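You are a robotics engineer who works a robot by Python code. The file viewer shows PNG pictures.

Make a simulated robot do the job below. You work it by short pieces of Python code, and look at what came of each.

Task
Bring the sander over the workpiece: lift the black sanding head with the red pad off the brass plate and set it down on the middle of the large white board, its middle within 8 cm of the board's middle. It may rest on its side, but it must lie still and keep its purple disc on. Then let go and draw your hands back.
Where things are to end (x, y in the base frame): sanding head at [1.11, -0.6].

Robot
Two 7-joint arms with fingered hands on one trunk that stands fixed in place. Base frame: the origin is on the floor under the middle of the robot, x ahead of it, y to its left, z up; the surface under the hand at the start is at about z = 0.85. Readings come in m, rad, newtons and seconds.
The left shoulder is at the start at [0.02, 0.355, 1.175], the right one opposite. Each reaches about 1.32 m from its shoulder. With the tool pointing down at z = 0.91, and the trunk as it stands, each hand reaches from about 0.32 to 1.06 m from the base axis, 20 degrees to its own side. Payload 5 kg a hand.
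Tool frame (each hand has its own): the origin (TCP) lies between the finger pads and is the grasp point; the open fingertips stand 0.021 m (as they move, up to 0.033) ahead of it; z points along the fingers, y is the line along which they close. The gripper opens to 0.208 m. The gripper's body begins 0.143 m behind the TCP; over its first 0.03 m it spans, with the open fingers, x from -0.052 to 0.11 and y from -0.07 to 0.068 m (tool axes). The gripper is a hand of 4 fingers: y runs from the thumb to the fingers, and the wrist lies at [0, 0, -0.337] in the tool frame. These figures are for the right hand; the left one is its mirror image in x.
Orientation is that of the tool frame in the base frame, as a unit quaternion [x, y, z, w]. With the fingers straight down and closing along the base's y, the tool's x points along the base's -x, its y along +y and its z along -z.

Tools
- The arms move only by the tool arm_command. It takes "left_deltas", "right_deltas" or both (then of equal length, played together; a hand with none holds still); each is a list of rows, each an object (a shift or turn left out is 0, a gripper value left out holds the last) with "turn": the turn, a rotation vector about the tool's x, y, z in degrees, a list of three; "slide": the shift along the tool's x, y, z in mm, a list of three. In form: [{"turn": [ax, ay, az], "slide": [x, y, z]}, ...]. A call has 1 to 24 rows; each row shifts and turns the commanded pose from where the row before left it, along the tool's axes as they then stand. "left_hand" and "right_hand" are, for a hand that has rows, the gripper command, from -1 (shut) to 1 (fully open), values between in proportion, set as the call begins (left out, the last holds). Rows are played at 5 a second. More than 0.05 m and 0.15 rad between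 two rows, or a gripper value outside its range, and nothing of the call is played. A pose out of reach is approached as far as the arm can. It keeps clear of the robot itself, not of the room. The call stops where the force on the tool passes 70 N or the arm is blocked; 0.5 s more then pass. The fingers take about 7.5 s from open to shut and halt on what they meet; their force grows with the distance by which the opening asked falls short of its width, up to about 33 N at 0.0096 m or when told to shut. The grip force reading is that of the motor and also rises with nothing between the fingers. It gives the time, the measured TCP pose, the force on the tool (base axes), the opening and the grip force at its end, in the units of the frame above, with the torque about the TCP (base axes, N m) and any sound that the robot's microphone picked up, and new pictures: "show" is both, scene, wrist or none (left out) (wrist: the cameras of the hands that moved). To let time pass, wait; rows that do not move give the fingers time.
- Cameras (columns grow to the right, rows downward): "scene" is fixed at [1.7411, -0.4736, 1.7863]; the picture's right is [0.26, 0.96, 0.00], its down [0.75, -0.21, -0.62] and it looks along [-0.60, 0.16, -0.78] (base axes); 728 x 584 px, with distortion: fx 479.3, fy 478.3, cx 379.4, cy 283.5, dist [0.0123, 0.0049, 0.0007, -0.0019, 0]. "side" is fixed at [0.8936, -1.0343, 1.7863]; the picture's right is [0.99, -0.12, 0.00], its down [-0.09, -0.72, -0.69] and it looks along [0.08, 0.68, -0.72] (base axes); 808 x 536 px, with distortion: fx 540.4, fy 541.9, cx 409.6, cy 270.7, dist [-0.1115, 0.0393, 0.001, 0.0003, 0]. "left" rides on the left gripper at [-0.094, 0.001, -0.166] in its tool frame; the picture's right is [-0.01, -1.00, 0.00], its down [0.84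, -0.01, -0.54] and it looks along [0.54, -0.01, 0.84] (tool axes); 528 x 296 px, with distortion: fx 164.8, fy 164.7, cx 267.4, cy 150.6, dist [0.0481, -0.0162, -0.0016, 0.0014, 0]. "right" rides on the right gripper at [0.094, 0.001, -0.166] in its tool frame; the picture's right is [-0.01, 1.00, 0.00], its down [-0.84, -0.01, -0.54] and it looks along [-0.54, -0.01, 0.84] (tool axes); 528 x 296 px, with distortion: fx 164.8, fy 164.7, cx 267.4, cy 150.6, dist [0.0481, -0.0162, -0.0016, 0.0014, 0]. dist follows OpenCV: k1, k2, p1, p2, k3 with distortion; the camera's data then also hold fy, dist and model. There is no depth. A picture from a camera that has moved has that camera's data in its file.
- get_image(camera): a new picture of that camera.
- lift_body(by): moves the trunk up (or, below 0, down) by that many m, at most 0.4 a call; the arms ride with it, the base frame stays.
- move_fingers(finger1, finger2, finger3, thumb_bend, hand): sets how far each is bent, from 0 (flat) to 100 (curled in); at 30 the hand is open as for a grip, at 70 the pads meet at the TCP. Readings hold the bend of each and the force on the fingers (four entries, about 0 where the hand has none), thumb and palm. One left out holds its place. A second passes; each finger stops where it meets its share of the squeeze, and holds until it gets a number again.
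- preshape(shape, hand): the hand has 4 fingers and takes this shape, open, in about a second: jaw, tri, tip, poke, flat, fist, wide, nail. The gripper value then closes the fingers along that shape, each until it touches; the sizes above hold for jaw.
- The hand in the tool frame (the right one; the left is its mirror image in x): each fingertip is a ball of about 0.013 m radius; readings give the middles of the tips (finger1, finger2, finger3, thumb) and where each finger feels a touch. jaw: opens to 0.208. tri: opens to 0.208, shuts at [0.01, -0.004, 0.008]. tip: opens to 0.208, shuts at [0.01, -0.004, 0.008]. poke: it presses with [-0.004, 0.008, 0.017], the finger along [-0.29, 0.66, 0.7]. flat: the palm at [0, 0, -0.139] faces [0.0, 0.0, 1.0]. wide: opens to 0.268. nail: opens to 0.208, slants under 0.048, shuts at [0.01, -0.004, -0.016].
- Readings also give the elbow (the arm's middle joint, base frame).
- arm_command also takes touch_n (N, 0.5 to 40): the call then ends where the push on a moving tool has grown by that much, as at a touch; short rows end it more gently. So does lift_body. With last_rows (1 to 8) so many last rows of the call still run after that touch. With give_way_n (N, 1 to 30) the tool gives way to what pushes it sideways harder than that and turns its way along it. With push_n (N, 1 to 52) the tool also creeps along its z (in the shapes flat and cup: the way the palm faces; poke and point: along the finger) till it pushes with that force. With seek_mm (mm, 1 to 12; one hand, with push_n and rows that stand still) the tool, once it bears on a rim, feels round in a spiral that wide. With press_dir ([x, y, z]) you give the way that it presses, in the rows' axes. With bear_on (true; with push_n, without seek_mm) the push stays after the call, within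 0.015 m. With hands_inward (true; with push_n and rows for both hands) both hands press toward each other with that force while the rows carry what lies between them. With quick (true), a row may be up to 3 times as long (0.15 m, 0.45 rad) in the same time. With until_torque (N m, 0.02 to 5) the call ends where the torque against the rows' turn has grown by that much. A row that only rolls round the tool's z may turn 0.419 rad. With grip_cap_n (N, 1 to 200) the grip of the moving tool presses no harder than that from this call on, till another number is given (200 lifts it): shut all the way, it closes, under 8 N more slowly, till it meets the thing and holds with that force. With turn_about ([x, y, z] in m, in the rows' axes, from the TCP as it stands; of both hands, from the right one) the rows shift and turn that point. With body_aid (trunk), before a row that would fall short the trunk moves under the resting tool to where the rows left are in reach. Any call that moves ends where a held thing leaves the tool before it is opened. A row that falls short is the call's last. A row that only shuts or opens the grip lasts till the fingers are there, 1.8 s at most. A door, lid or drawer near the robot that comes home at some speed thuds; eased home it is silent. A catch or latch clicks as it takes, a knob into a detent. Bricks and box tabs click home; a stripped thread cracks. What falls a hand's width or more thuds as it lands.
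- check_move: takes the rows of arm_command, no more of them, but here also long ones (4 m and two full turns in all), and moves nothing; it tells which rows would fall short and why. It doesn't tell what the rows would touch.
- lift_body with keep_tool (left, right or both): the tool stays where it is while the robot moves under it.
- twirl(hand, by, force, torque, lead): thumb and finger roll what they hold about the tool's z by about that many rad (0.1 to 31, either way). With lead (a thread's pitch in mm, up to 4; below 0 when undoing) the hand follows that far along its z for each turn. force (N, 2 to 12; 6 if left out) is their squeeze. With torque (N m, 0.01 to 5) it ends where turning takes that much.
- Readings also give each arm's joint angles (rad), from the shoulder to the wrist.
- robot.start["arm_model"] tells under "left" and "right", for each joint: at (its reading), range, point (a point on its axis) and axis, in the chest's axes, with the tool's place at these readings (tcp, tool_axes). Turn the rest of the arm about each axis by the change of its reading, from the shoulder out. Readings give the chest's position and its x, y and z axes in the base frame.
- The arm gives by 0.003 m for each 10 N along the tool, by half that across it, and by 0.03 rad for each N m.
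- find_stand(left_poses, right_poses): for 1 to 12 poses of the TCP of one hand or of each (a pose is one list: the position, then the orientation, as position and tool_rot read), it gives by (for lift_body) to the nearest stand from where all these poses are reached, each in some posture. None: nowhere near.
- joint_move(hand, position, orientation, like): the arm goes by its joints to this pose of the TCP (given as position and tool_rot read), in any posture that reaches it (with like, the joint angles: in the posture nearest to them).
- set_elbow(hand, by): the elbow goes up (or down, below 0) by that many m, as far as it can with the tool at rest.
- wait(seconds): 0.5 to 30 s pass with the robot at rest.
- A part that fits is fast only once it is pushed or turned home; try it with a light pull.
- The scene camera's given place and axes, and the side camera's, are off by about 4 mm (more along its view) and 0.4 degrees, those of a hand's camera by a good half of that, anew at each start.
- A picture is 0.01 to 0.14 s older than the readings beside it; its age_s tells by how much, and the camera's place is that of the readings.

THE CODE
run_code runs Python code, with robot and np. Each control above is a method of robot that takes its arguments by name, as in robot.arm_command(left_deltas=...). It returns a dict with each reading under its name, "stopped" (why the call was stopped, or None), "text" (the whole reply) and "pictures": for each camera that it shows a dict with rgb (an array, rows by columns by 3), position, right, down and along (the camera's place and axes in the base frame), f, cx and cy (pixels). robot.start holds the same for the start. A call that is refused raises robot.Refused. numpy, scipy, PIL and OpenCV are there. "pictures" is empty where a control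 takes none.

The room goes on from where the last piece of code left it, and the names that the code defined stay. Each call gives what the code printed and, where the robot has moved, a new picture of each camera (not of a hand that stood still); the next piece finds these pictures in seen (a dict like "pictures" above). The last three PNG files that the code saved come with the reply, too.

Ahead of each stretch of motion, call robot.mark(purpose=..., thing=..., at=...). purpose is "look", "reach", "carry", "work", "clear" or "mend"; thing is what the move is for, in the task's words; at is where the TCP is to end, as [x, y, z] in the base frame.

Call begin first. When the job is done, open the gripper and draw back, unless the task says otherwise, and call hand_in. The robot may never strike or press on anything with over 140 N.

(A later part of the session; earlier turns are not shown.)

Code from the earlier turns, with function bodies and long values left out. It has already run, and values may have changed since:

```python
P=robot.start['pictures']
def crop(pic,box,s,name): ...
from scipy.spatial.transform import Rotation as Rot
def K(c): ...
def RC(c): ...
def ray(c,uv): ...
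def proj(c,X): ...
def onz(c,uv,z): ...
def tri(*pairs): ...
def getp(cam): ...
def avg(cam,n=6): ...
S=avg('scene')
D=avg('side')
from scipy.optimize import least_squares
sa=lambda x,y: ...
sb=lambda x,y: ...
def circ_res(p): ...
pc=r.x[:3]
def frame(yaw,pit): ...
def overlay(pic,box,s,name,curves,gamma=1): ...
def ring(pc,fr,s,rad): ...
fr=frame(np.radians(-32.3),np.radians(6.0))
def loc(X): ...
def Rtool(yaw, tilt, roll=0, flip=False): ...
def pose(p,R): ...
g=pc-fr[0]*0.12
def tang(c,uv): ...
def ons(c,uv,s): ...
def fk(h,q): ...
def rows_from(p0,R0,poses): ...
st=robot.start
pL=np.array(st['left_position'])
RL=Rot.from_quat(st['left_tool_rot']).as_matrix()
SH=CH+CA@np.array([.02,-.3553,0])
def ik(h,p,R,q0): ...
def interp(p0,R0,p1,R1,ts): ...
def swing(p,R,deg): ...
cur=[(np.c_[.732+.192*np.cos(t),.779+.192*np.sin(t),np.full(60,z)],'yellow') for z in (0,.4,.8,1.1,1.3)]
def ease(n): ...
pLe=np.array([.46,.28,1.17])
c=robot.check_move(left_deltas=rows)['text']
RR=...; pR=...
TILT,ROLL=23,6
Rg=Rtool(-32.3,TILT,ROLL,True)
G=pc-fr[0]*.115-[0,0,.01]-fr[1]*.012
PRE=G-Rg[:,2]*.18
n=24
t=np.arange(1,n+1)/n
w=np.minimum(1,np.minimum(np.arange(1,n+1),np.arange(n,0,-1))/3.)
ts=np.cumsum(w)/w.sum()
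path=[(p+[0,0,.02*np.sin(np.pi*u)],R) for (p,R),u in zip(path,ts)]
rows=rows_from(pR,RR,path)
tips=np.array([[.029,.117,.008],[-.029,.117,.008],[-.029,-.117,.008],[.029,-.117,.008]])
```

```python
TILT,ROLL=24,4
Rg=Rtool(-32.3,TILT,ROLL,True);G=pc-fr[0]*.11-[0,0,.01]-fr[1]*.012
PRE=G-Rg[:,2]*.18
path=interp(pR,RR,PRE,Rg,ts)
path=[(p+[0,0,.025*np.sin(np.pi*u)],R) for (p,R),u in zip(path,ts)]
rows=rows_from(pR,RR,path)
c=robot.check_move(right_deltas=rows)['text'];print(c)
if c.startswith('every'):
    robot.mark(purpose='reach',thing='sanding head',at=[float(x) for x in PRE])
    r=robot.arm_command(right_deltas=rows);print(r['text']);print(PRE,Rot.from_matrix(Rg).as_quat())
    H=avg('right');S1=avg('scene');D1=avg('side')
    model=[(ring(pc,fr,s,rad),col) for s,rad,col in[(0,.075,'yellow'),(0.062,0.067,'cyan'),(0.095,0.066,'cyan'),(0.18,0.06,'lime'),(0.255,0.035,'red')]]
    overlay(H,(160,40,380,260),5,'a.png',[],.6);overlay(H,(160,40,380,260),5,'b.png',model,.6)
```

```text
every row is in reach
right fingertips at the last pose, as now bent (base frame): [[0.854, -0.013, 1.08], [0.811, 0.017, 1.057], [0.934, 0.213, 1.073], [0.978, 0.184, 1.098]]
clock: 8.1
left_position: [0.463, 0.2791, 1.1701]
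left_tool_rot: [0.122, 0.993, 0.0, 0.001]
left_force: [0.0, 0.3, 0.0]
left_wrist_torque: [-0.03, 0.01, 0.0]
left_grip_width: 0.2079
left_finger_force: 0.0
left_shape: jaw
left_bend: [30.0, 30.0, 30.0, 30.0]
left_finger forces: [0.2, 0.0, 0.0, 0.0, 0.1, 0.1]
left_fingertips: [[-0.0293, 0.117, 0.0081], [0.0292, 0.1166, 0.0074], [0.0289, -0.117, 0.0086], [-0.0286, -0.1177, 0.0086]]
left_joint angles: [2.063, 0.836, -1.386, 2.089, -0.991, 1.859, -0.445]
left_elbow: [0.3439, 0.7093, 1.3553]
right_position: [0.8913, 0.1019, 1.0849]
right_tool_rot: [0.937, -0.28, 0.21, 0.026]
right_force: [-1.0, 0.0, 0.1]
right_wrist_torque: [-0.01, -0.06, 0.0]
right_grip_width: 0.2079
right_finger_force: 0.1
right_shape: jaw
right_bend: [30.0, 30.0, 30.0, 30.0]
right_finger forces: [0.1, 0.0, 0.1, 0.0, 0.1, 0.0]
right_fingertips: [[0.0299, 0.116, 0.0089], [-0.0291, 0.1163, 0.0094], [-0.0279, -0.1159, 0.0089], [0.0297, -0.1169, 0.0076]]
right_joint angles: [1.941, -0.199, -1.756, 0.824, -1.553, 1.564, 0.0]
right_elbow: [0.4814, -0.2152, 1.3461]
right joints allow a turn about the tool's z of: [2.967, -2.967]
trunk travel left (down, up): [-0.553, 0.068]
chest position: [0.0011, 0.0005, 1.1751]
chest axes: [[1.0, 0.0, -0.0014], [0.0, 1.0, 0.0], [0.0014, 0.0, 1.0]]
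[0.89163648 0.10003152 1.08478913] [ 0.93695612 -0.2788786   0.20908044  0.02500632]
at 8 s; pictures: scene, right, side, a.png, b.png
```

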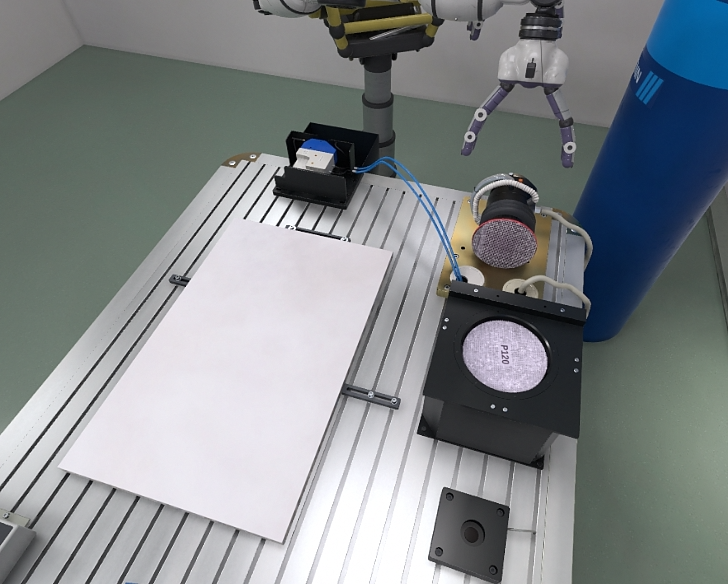

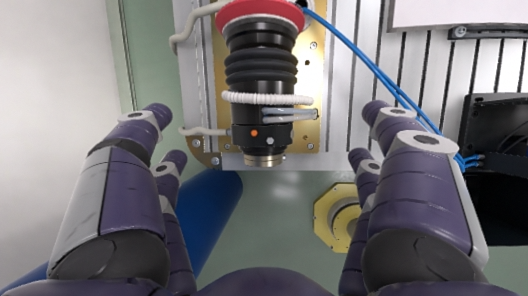

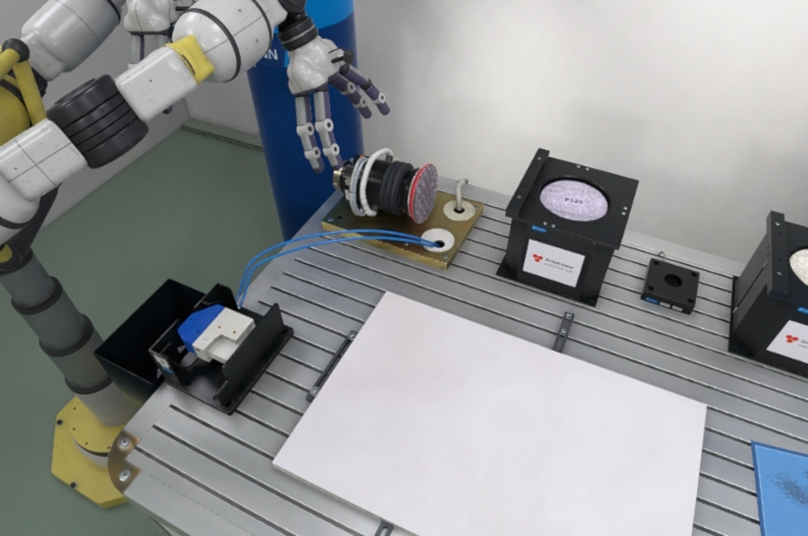

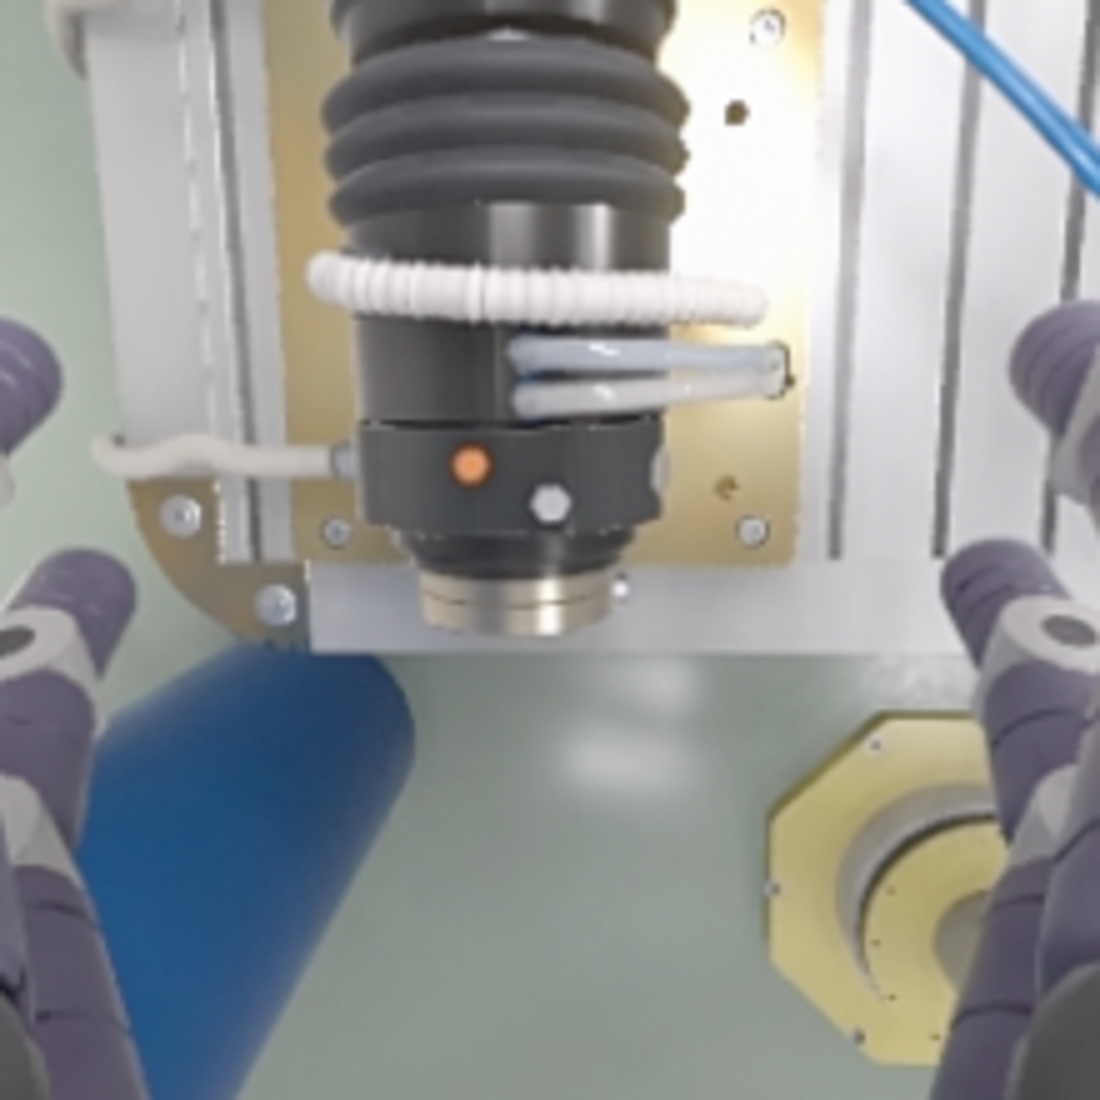

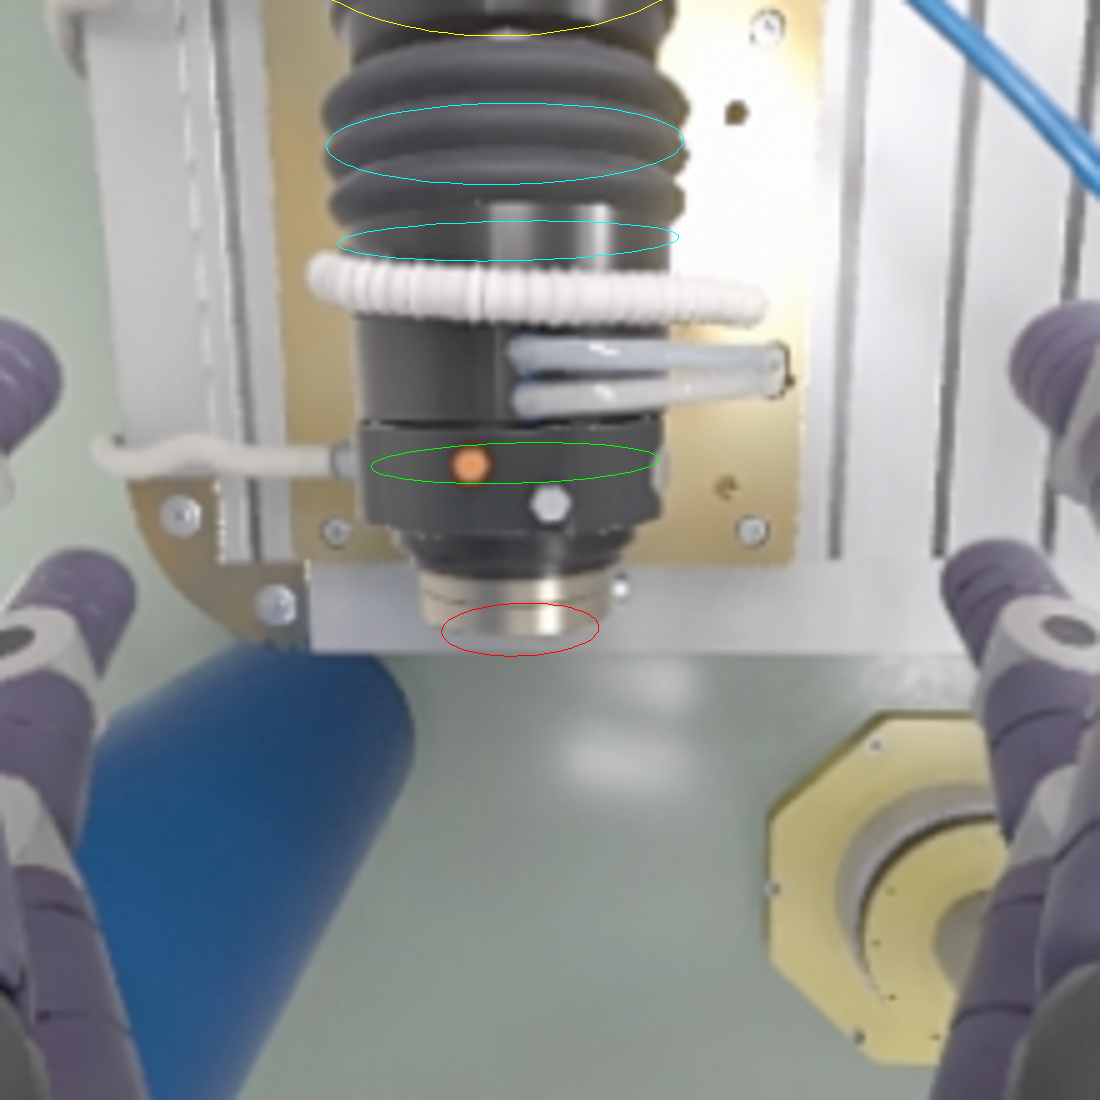

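```python
sh=lambda x,y:(160+(x+.5)/5-.5,40+(y+.5)/5-.5)
for nm,a,b,h in [('tie',(180,280),(270,490),(782,370)),('orange',(592,182),(352,165),(470,465)),('bolt',(507,128),(268,195),(550,503))]:
    X,e=tri((S,sa(*a)),(D,sb(*b)),(H,sh(*h)));print(nm,X,e,loc(X))
print('screw',tri((S,sa(128,372)),(D,sb(75,727)),(H,sh(751,530))),onz(H,sh(751,530),.865))
def onv(c,uv,v):
    o,d=ray(c,uv);n=fr[2];t=((pc+n*v)-o)@n/(d@n);return o+t*d
for nm,p in [('bel1L',(322,112)),('bel1R',(689,110)),('bel2L',(324,158)),('bel3L',(328,205)),('bel3R',(684,200)),('bodyL',(355,340)),('bodyR',(668,250)),('ringL',(360,430)),('ringR',(664,430)),('ringL2',(365,520)),('ringR2',(660,518)),('flangeL',(425,622)),('flangeR',(610,618)),('gland',(335,460))]:
    print(nm,loc(onv(H,sh(*p),0.014)))
for nm,p in [('white',(768,303)),('grey',(788,358)),('grey2',(786,384))]:
    print(nm,loc(onv(H,sh(*p),0.03)))
print('cord',tri((S,(545,212)),(H,sh(300,461))),tri((S,(590,240)),(H,sh(105,455))))
overlay(H,(150,0,370,180),5,'a.png',[],.8)
p1=np.array(r['right_position']);R1=Rot.from_quat(r['right_tool_rot']).as_matrix()
tp=[(np.array([p1+R1@np.array(x)]),'red') for x in r['right_fingertips']]
overlay(S1,(445,60,615,330),5,'b.png',tp,.7);overlay(D1,(280,50,480,250),5,'c.png',tp,.7)
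```

```text
tie [0.8786 0.0175 0.9662] [0.0015, 0.0031, 0.0022] [ 0.1462 -0.1002  0.0394]
orange [0.9085 0.1239 0.9991] [0.0017, 0.0035, 0.0034] [0.1742 0.0057 0.0755]
bolt [0.8839 0.1083 1.0019] [0.0022, 0.0031, 0.0031] [ 0.1863 -0.0206  0.0796]
screw (array([0.8144, 0.045 , 0.8661]), [0.0017, 0.0017, 0.0031]) [0.81721532 0.04598023 0.865     ]
bel1L [0.0493 0.0664 0.014 ]
bel1R [ 0.0539 -0.0675  0.014 ]
bel2L [0.0645 0.0671 0.014 ]
bel3L [0.0806 0.0672 0.014 ]
bel3R [ 0.0833 -0.0666  0.014 ]
bodyL [0.1299 0.061  0.014 ]
bodyR [ 0.1002 -0.0612  0.014 ]
ringL [0.1652 0.0619 0.014 ]
ringR [ 0.167  -0.0611  0.014 ]
ringL2 [0.2027 0.0627 0.014 ]
ringR2 [ 0.2027 -0.0601  0.014 ]
flangeL [0.2479 0.0399 0.014 ]
flangeR [ 0.2458 -0.0397  0.014 ]
gland [0.1774 0.0733 0.014 ]
white [ 0.1208 -0.0959  0.03  ]
grey [ 0.1401 -0.104   0.03  ]
grey2 [ 0.1494 -0.1038  0.03  ]
cord (array([0.9574, 0.1961, 0.9172]), [0.0026, 0.0026]) (array([1.0291, 0.3075, 0.8511]), [0.0009, 0.0009])
at 8 s; pictures: a.png, b.png, c.png
```

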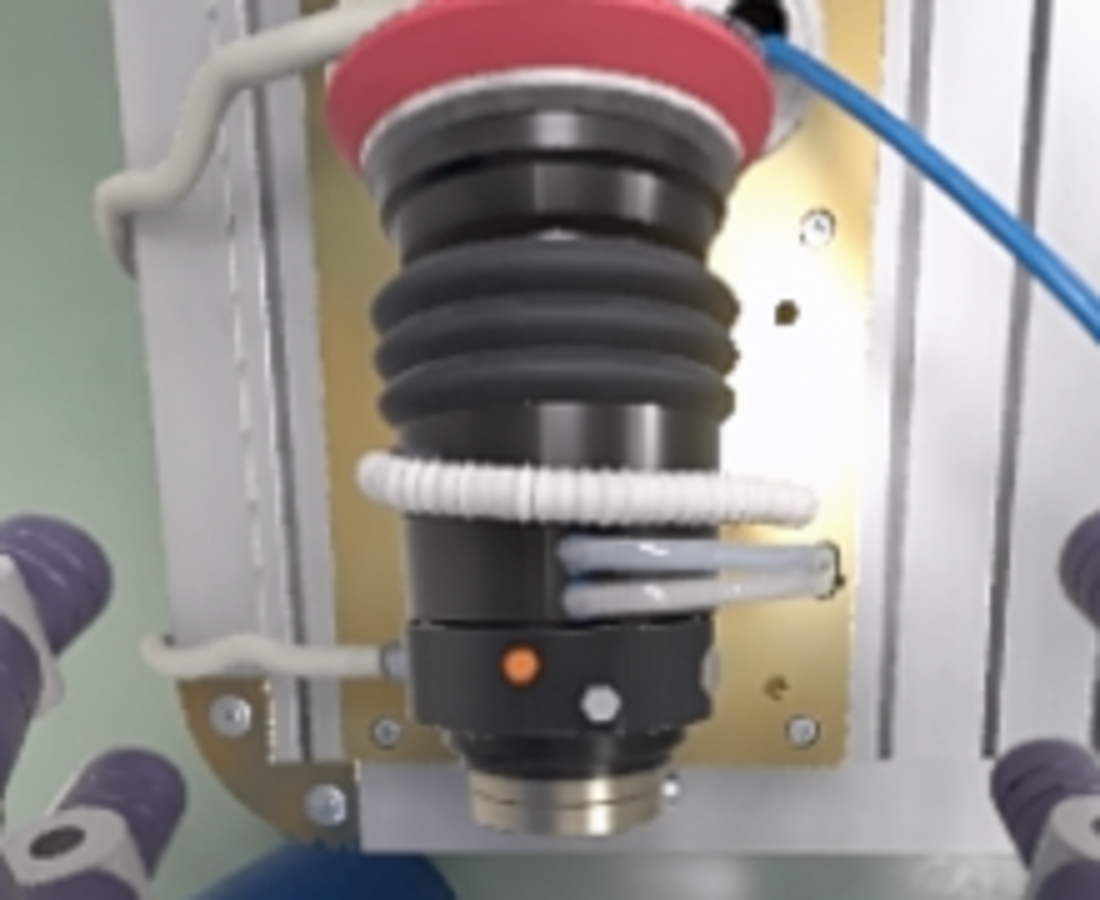

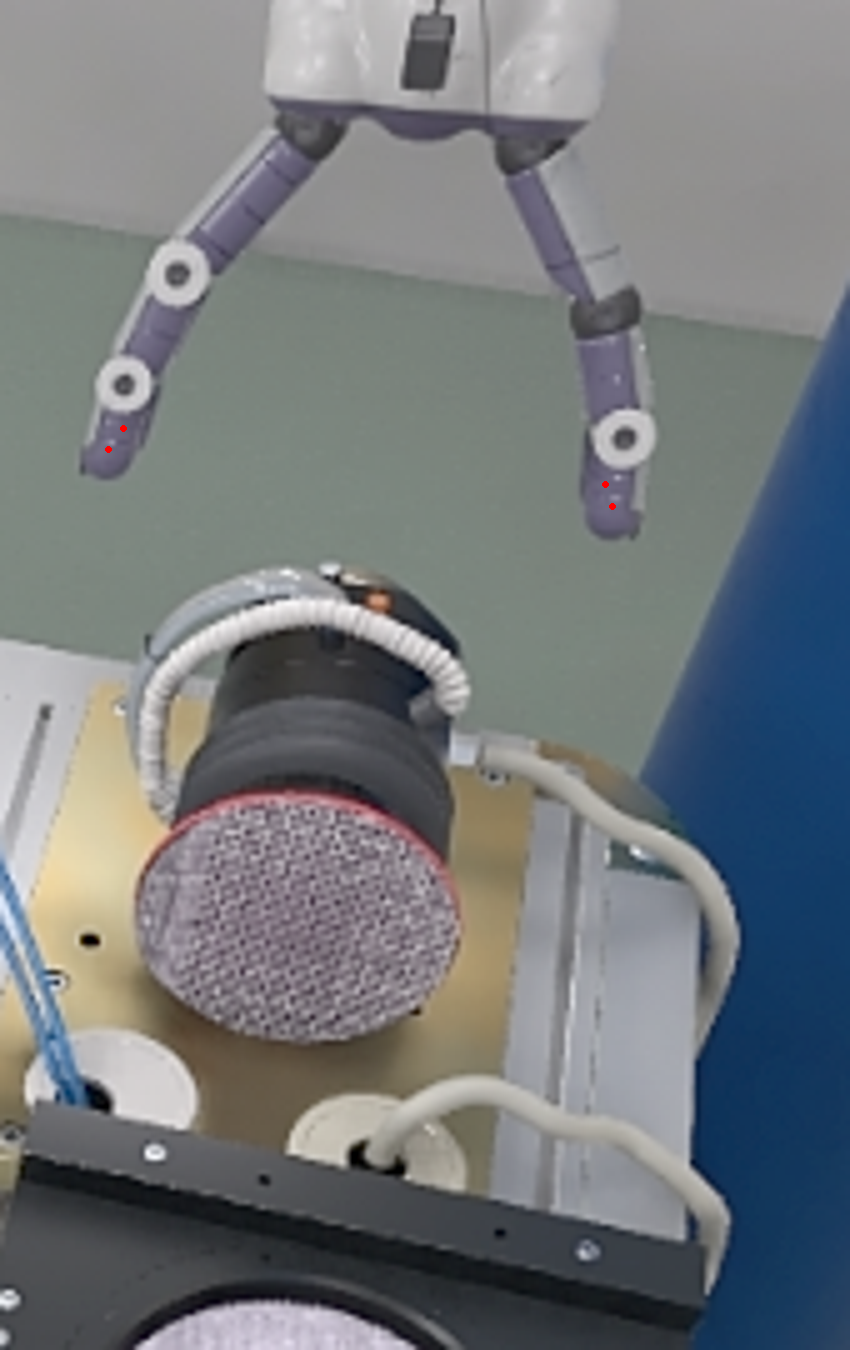

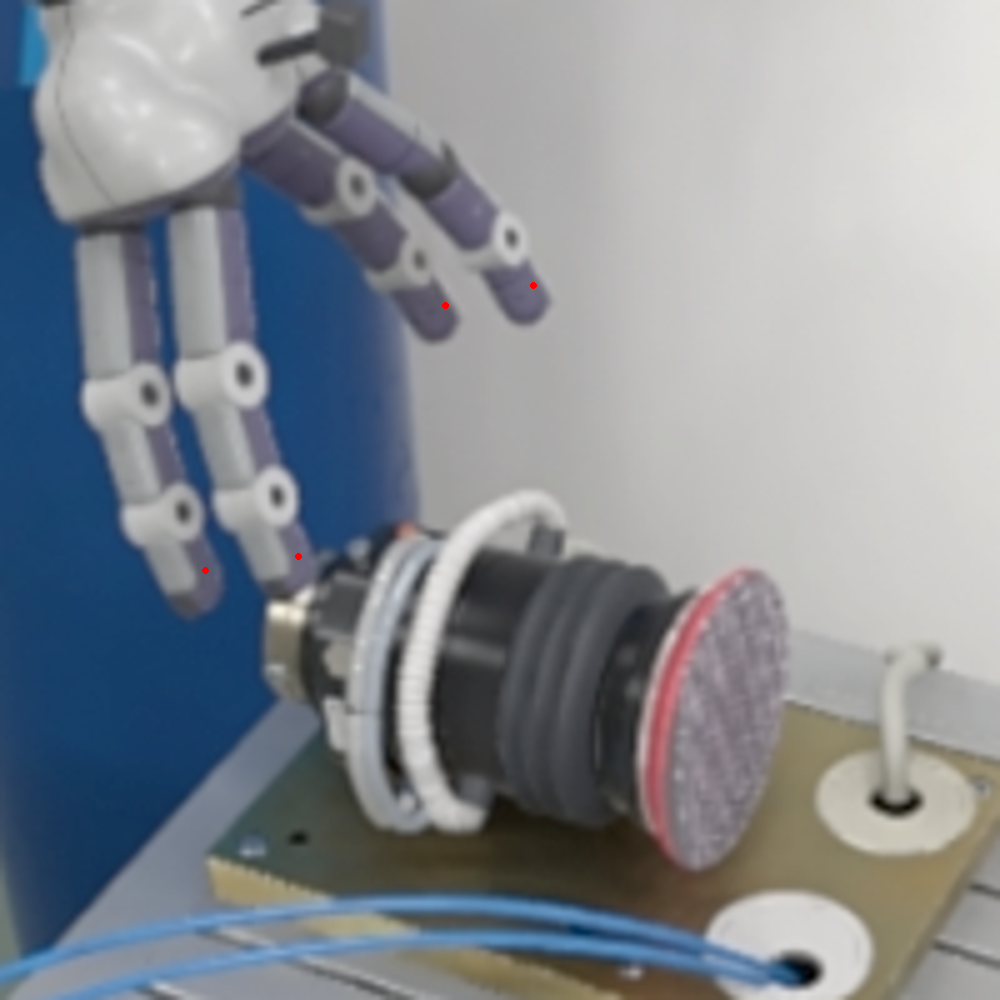

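```python
def fixc(c,du,dv):
    c=dict(c);c['cx']+=du;c['cy']+=dv;return c
FS=lambda c:fixc(c,-.2,.9);FD=lambda c:fixc(c,-1.7,3.0)
Sc,Dc=FS(S),FD(D)
for nm,a,b,h in [('screw',(128,372),(75,727),(751,530)),('tie',(180,280),(270,490),(782,370)),('orange',(592,182),(352,165),(470,465)),('bolt',(507,128),(268,195),(550,503))]:
    print(nm,tri((Sc,sa(*a)),(Dc,sb(*b)),(H,sh(*h))))
for a,b in [((235,218),(273,462)),((392,251),(386,292)),((282,541),(706,405))]: print(tri((Sc,a),(Dc,b)))
print(tri((Sc,(392,251)),(Dc,(386,292)),(H,(391,27))))
S0,D0=S,D;S,D=Sc,Dc
rr=least_squares(circ_res,[*pc,-0.56,0.07,0.075],x_scale=[.01,.01,.01,.1,.1,.01]);print(rr.x,np.degrees(rr.x[3:5]),np.abs(rr.fun).mean())
pc=rr.x[:3];fr=frame(np.radians(-32.3),np.radians(3.8))
for nm,a,b,h in [('tie',(180,280),(270,490),(782,370)),('orange',(592,182),(352,165),(470,465)),('bolt',(507,128),(268,195),(550,503))]:
    print(nm,loc(tri((Sc,sa(*a)),(Dc,sb(*b)),(H,sh(*h)))[0]))
sc=lambda x,y:(445+(x+.5)/5-.5,60+(y+.5)/5-.5)
def ontool(c,uv,x):
    o,d=ray(c,uv);o=R1.T@(o-p1);d=R1.T@d;return (o+d*(x-o[0])/d[0]).round(4)
for p,x in [((310,130),.029),((178,273),.047),((124,385),.045),((107,453),.029),((530,148),.029),((605,315),.029),((624,438),.045),((611,512),.029),((420,138),0)]: print(ontool(Sc,sc(*p),x))
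model=[(ring(pc,fr,s,rad),col) for s,rad,col in[(0,.075,'yellow'),(0.056,0.067,'cyan'),(0.088,0.067,'cyan'),(0.17,0.062,'lime'),(0.205,0.062,'lime'),(0.25,0.04,'red')]]
overlay(H,(150,0,370,180),5,'a.png',model,.7);overlay(Dc,(322,138,452,238),9,'b.png',model,.5);overlay(Sc,(455,160,560,280),9,'c.png',model,.5)
```

```text
screw (array([0.818 , 0.0448, 0.8743]), [0.0027, 0.0008, 0.0022])
tie (array([0.8812, 0.0179, 0.9727]), [0.0025, 0.0024, 0.0004])
orange (array([0.911 , 0.1227, 1.0063]), [0.0003, 0.0008, 0.0006])
bolt (array([0.8867, 0.1073, 1.0093]), [0.0002, 0.0006, 0.0005])
(array([ 0.7026, -0.5994,  0.8655]), [0.0016, 0.0016])
(array([ 0.9399, -0.2196,  0.8694]), [0.0002, 0.0002])
(array([ 1.5348, -0.5888,  0.8695]), [0.0004, 0.0004])
(array([ 0.9403, -0.2184,  0.8679]), [0.0017, 0.0003, 0.0019])
[ 1.06235179  0.01967299  0.95113769 -0.57457673  0.07642683  0.07381563] [-32.92082161   4.37893454] 0.2356155210624597
tie [ 0.1504 -0.0983  0.0316]
orange [0.1789 0.0062 0.0672]
bolt [ 0.191  -0.0198  0.071 ]
[ 0.029   0.0467 -0.142 ]
[ 0.047   0.0936 -0.0785]
[ 0.045   0.111  -0.0263]
[0.029  0.1163 0.0087]
[ 0.029  -0.0481 -0.1423]
[ 0.029  -0.0946 -0.0768]
[ 0.045  -0.1134 -0.0278]
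[ 0.029  -0.1167  0.0081]
[ 0.     -0.0007 -0.1406]
at 8 s; pictures: a.png, b.png, c.png
```

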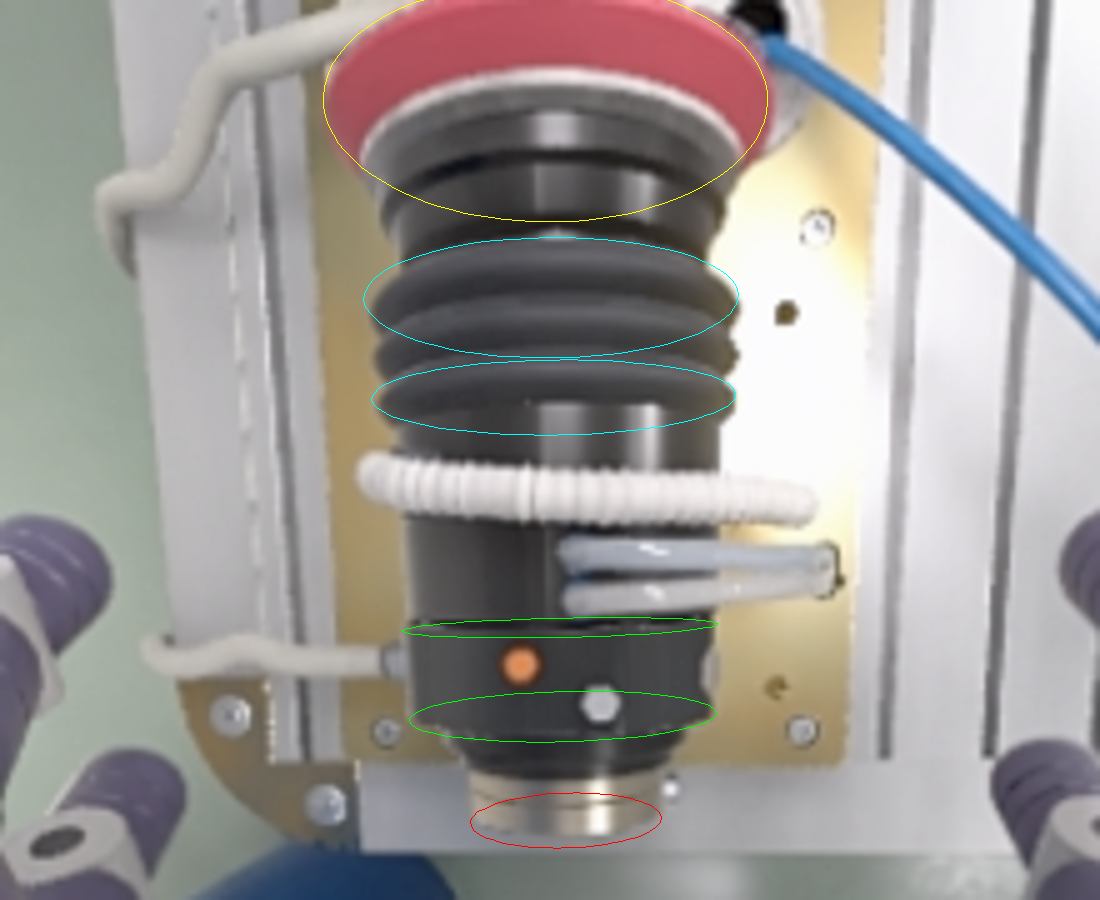

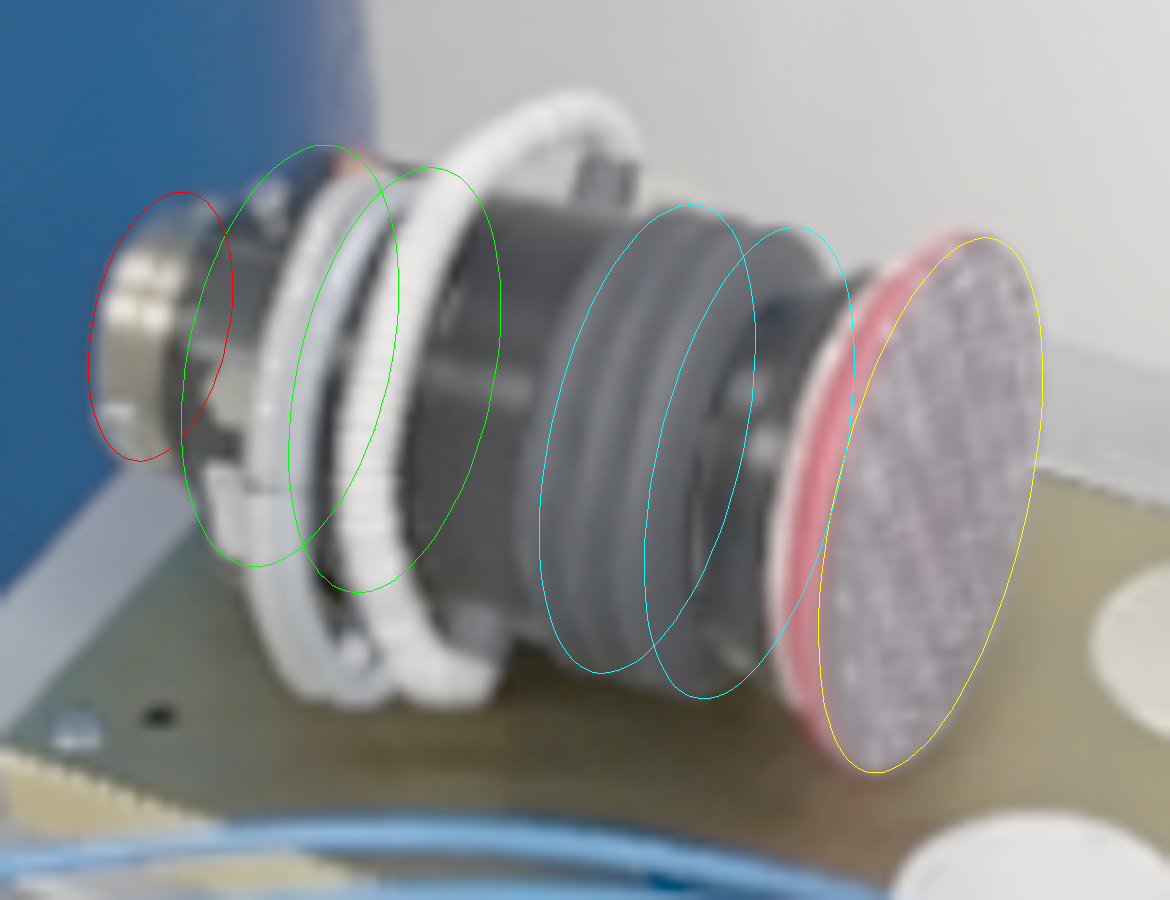

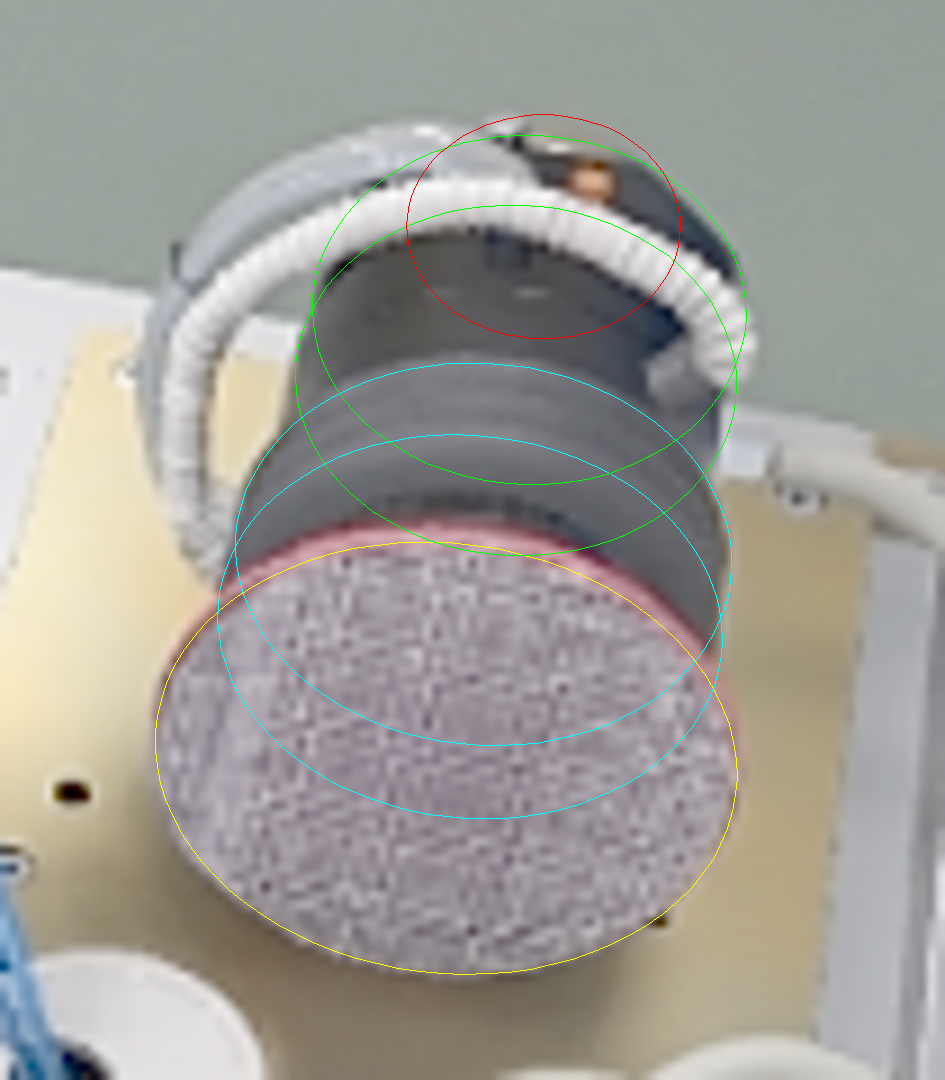

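```python
fr=frame(np.radians(-32.3),np.radians(4.6))
def glob(s,u,v): return pc-fr[0]*s+fr[1]*u+fr[2]*v
wp=[((215,560),(470,678)),((200,527),(420,665)),((184,423),(380,590)),((210,333),(366,490)),((276,266),(378,380)),((364,222),(405,280)),((465,205),(445,195)),((566,224),(500,140)),((665,278),(565,110)),((715,325),(600,120)),((722,365),(615,148)),((690,365),(608,165)),((660,390),(603,205))]
WH=[]
for a,b in wp:
    X,e=tri((Sc,sa(*a)),(Dc,sb(*b)));WH.append(X);print(loc(X),e)
def dens(Pn,k=6):
    Pn=np.array(Pn);t=np.linspace(0,len(Pn)-1,(len(Pn)-1)*k+1);return np.c_[[np.interp(t,range(len(Pn)),Pn[:,i]) for i in range(Pn.shape[1])]].T
WH=dens(WH)
gl=[loc(ons(Dc,sb(*p),.145)) for p in [(385,685),(350,690),(312,620),(295,490),(305,380),(335,280),(370,210),(400,190)]];print(np.array(gl))
GH=np.vstack([dens([glob(s,x[1],x[2]) for x in gl]) for s in(.145,.156)])
CO=dens([glob(.18,.06,.0),glob(.18,.1,-.005)])
chain=dens([[.047,-.142,.018],[.094,-.078,.017],[.112,-.027,.015],[.117,.008,.013]],8)
def clear(p,R):
    out=[]
    for sx,sy in[(1,1),(-1,1),(-1,-1),(1,-1)]:
        C=p+(R@np.c_[np.full(len(chain),sx*.029),sy*chain[:,0],chain[:,1]].T).T
        ds=[(np.linalg.norm(C[:,None]-O[None],axis=2)-chain[:,2:3]-ro).min() for O,ro in((WH,.008),(GH,.005),(CO,.009))]
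        L=np.array([loc(c) for c in C]);ds.append((np.hypot(L[:,1],L[:,2])-np.where(L[:,0]<.105,.067,.062)-chain[:,2]).min())
        out.append(min(ds))
    palm=(R.T@(WH-p).T)[2].min()-.008+.139
    low=min((p+R@np.array([-.029,y,z]))[2] for y,z in[(.117,.008),(.075,.02)])-.013-.875
    return np.r_[out,palm,low]
for roll in(2,4):
  Rg=Rtool(-32.3,24,roll,True)
  for s0 in(.09,.1,.11,.12):
    for du in(-.01,-.02):
      for dep in(.008,.018):
        G=glob(s0,du,0)+Rg[:,2]*dep
        print(roll,s0,du,dep,(np.min([clear(G-Rg[:,2]*k,Rg) for k in(0,.02,.04,.06)],0)*1000).round())
```

```text
[ 0.1136 -0.0712 -0.0376] [0.0005, 0.0005]
[ 0.1248 -0.0772 -0.0335] [0.0013, 0.0013]
[ 0.1268 -0.0881  0.0002] [0.0011, 0.0011]
[ 0.1275 -0.0862  0.0322] [0.0012, 0.0012]
[ 0.1275 -0.0723  0.0587] [0.0015, 0.0015]
[ 0.1279 -0.0519  0.0776] [0.0013, 0.0013]
[ 0.1277 -0.0268  0.0891] [0.0014, 0.0014]
[0.1249 0.0001 0.0909] [0.0014, 0.0014]
[0.1202 0.0289 0.0839] [0.002, 0.002]
[0.119  0.0447 0.0722] [0.0013, 0.0013]
[0.118  0.0495 0.0606] [0.0011, 0.0011]
[0.116  0.0413 0.0602] [0.0012, 0.0012]
[0.1158 0.0357 0.0504] [0.0011, 0.0011]
[[ 0.145  -0.0673 -0.052 ]
 [ 0.145  -0.0848 -0.0408]
 [ 0.145  -0.0972 -0.0071]
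 [ 0.145  -0.0948  0.0352]
 [ 0.145  -0.0818  0.0624]
 [ 0.145  -0.0604  0.0808]
 [ 0.145  -0.0387  0.0895]
 [ 0.145  -0.0227  0.0861]]
2 0.09 -0.01 0.008 [26. -8. 11. 17. 26. 16.]
2 0.09 -0.01 0.018 [ 22. -14.   7.  13.  16.   7.]
2 0.09 -0.02 0.008 [31.  0.  5. 13. 26. 16.]
2 0.09 -0.02 0.018 [27. -6.  2. 10. 16.  7.]
2 0.1 -0.01 0.008 [20. -8. 19. 12. 29. 15.]
2 0.1 -0.01 0.018 [ 16. -14.  15.   7.  19.   6.]
2 0.1 -0.02 0.008 [26. -0. 11.  6. 30. 15.]
2 0.1 -0.02 0.018 [22. -6.  8.  3. 20.  6.]
2 0.11 -0.01 0.008 [15. -5. 17.  8. 33. 14.]
2 0.11 -0.01 0.018 [ 11. -10.  16.   3.  23.   5.]
2 0.11 -0.02 0.008 [22.  3. 11.  2. 33. 14.]
2 0.11 -0.02 0.018 [17. -3.  8. -3. 23.  5.]
2 0.12 -0.01 0.008 [12. -2.  7.  7. 36. 14.]
2 0.12 -0.01 0.018 [ 6. -6.  7.  1. 26.  4.]
2 0.12 -0.02 0.008 [19.  6.  7. -0. 36. 14.]
2 0.12 -0.02 0.018 [14.  3.  6. -6. 26.  4.]
4 0.09 -0.01 0.008 [26. -7. 10. 17. 26. 13.]
4 0.09 -0.01 0.018 [ 22. -13.   6.  14.  16.   4.]
4 0.09 -0.02 0.008 [31.  0.  5. 13. 26. 13.]
4 0.09 -0.02 0.018 [28. -6.  1. 10. 16.  4.]
4 0.1 -0.01 0.008 [20. -7. 18. 12. 29. 13.]
4 0.1 -0.01 0.018 [ 16. -13.  14.   7.  19.   3.]
4 0.1 -0.02 0.008 [26.  0. 12.  7. 30. 13.]
4 0.1 -0.02 0.018 [22. -6.  8.  3. 20.  3.]
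4 0.11 -0.01 0.008 [15. -5. 18.  8. 32. 12.]
4 0.11 -0.01 0.018 [ 10. -10.  17.   3.  22.   3.]
4 0.11 -0.02 0.008 [22.  4. 12.  1. 33. 12.]
4 0.11 -0.02 0.018 [17. -2.  8. -3. 23.  3.]
4 0.12 -0.01 0.008 [12. -2.  9.  7. 36. 11.]
4 0.12 -0.01 0.018 [ 7. -5.  9.  1. 26.  2.]
4 0.12 -0.02 0.008 [20.  7.  9. -1. 36. 11.]
4 0.12 -0.02 0.018 [14.  3.  8. -6. 26.  2.]
at 8 s; pictures: none, as the robot has not moved
```

```python
Rg=Rtool(-32.3,24,4,True);G=glob(.113,-.018,0)+Rg[:,2]*.010
d=Rg.T@(G-PRE);print(G,d)
n=12;path=[]
for i in range(1,n+1):
    f=min(1,i/5);path.append((PRE+Rg@np.array([d[0]*f,d[1]*f,d[2]*i/n]),Rg))
rows=rows_from(PRE,Rg,path)
c=robot.check_move(right_deltas=rows)['text'];print(c, [(G+Rg@x).round(3) for x in tips])
def show(r):
    print('\n'.join(l for l in r['text'].split('\n') if not l.startswith(('left','chest','trunk'))));print('stopped',r['stopped'])
if c.startswith('every'):
    robot.mark(purpose='reach',thing='sanding head',at=[float(x) for x in G])
    r=robot.arm_command(right_deltas=rows,touch_n=6);show(r)
    H2=avg('right',3);S2=FS(avg('scene',3));D2=FD(avg('side',3))
    model=[(ring(pc,fr,0,.075),'yellow')]
    overlay(H2,(0,0,528,296),2,'a.png',[],.7);overlay(S2,(440,130,610,290),6,'b.png',model,.7);overlay(D2,(300,90,480,250),6,'c.png',model,.7)
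```

```text
[0.96130503 0.06301084 0.93296201] [0.01009723 0.00466999 0.17073942]
every row is in reach
right fingertips at the last pose, as now bent (base frame): [[0.924, -0.049, 0.928], [0.88, -0.019, 0.905], [1.004, 0.176, 0.921], [1.048, 0.148, 0.946]] [array([ 0.924, -0.052,  0.929]), array([ 0.88 , -0.022,  0.906]), array([1.005, 0.175, 0.922]), array([1.049, 0.146, 0.946])]
clock: 15.3
right_position: [0.9592, 0.0648, 0.9329]
right_tool_rot: [0.937, -0.279, 0.207, 0.024]
right_force: [0.6, -0.2, -0.5]
right_wrist_torque: [-0.02, -0.03, 0.0]
right_grip_width: 0.2079
right_finger_force: 0.1
right_shape: jaw
right_bend: [30.0, 30.0, 30.0, 30.0]
right_finger forces: [0.0, 0.0, 0.0, 0.0, 0.0, 0.1]
right_fingertips: [[0.0299, 0.116, 0.0089], [-0.0291, 0.1163, 0.0094], [-0.0279, -0.1159, 0.0089], [0.0297, -0.1169, 0.0076]]
right_joint angles: [1.758, -0.192, -1.836, 0.73, -1.635, 1.401, -0.058]
right_elbow: [0.5085, -0.2241, 1.2544]
right joints allow a turn about the tool's z of: [2.967, -2.793]
stopped None
at 15 s; pictures: scene, right, side, a.png, b.png, c.png
```

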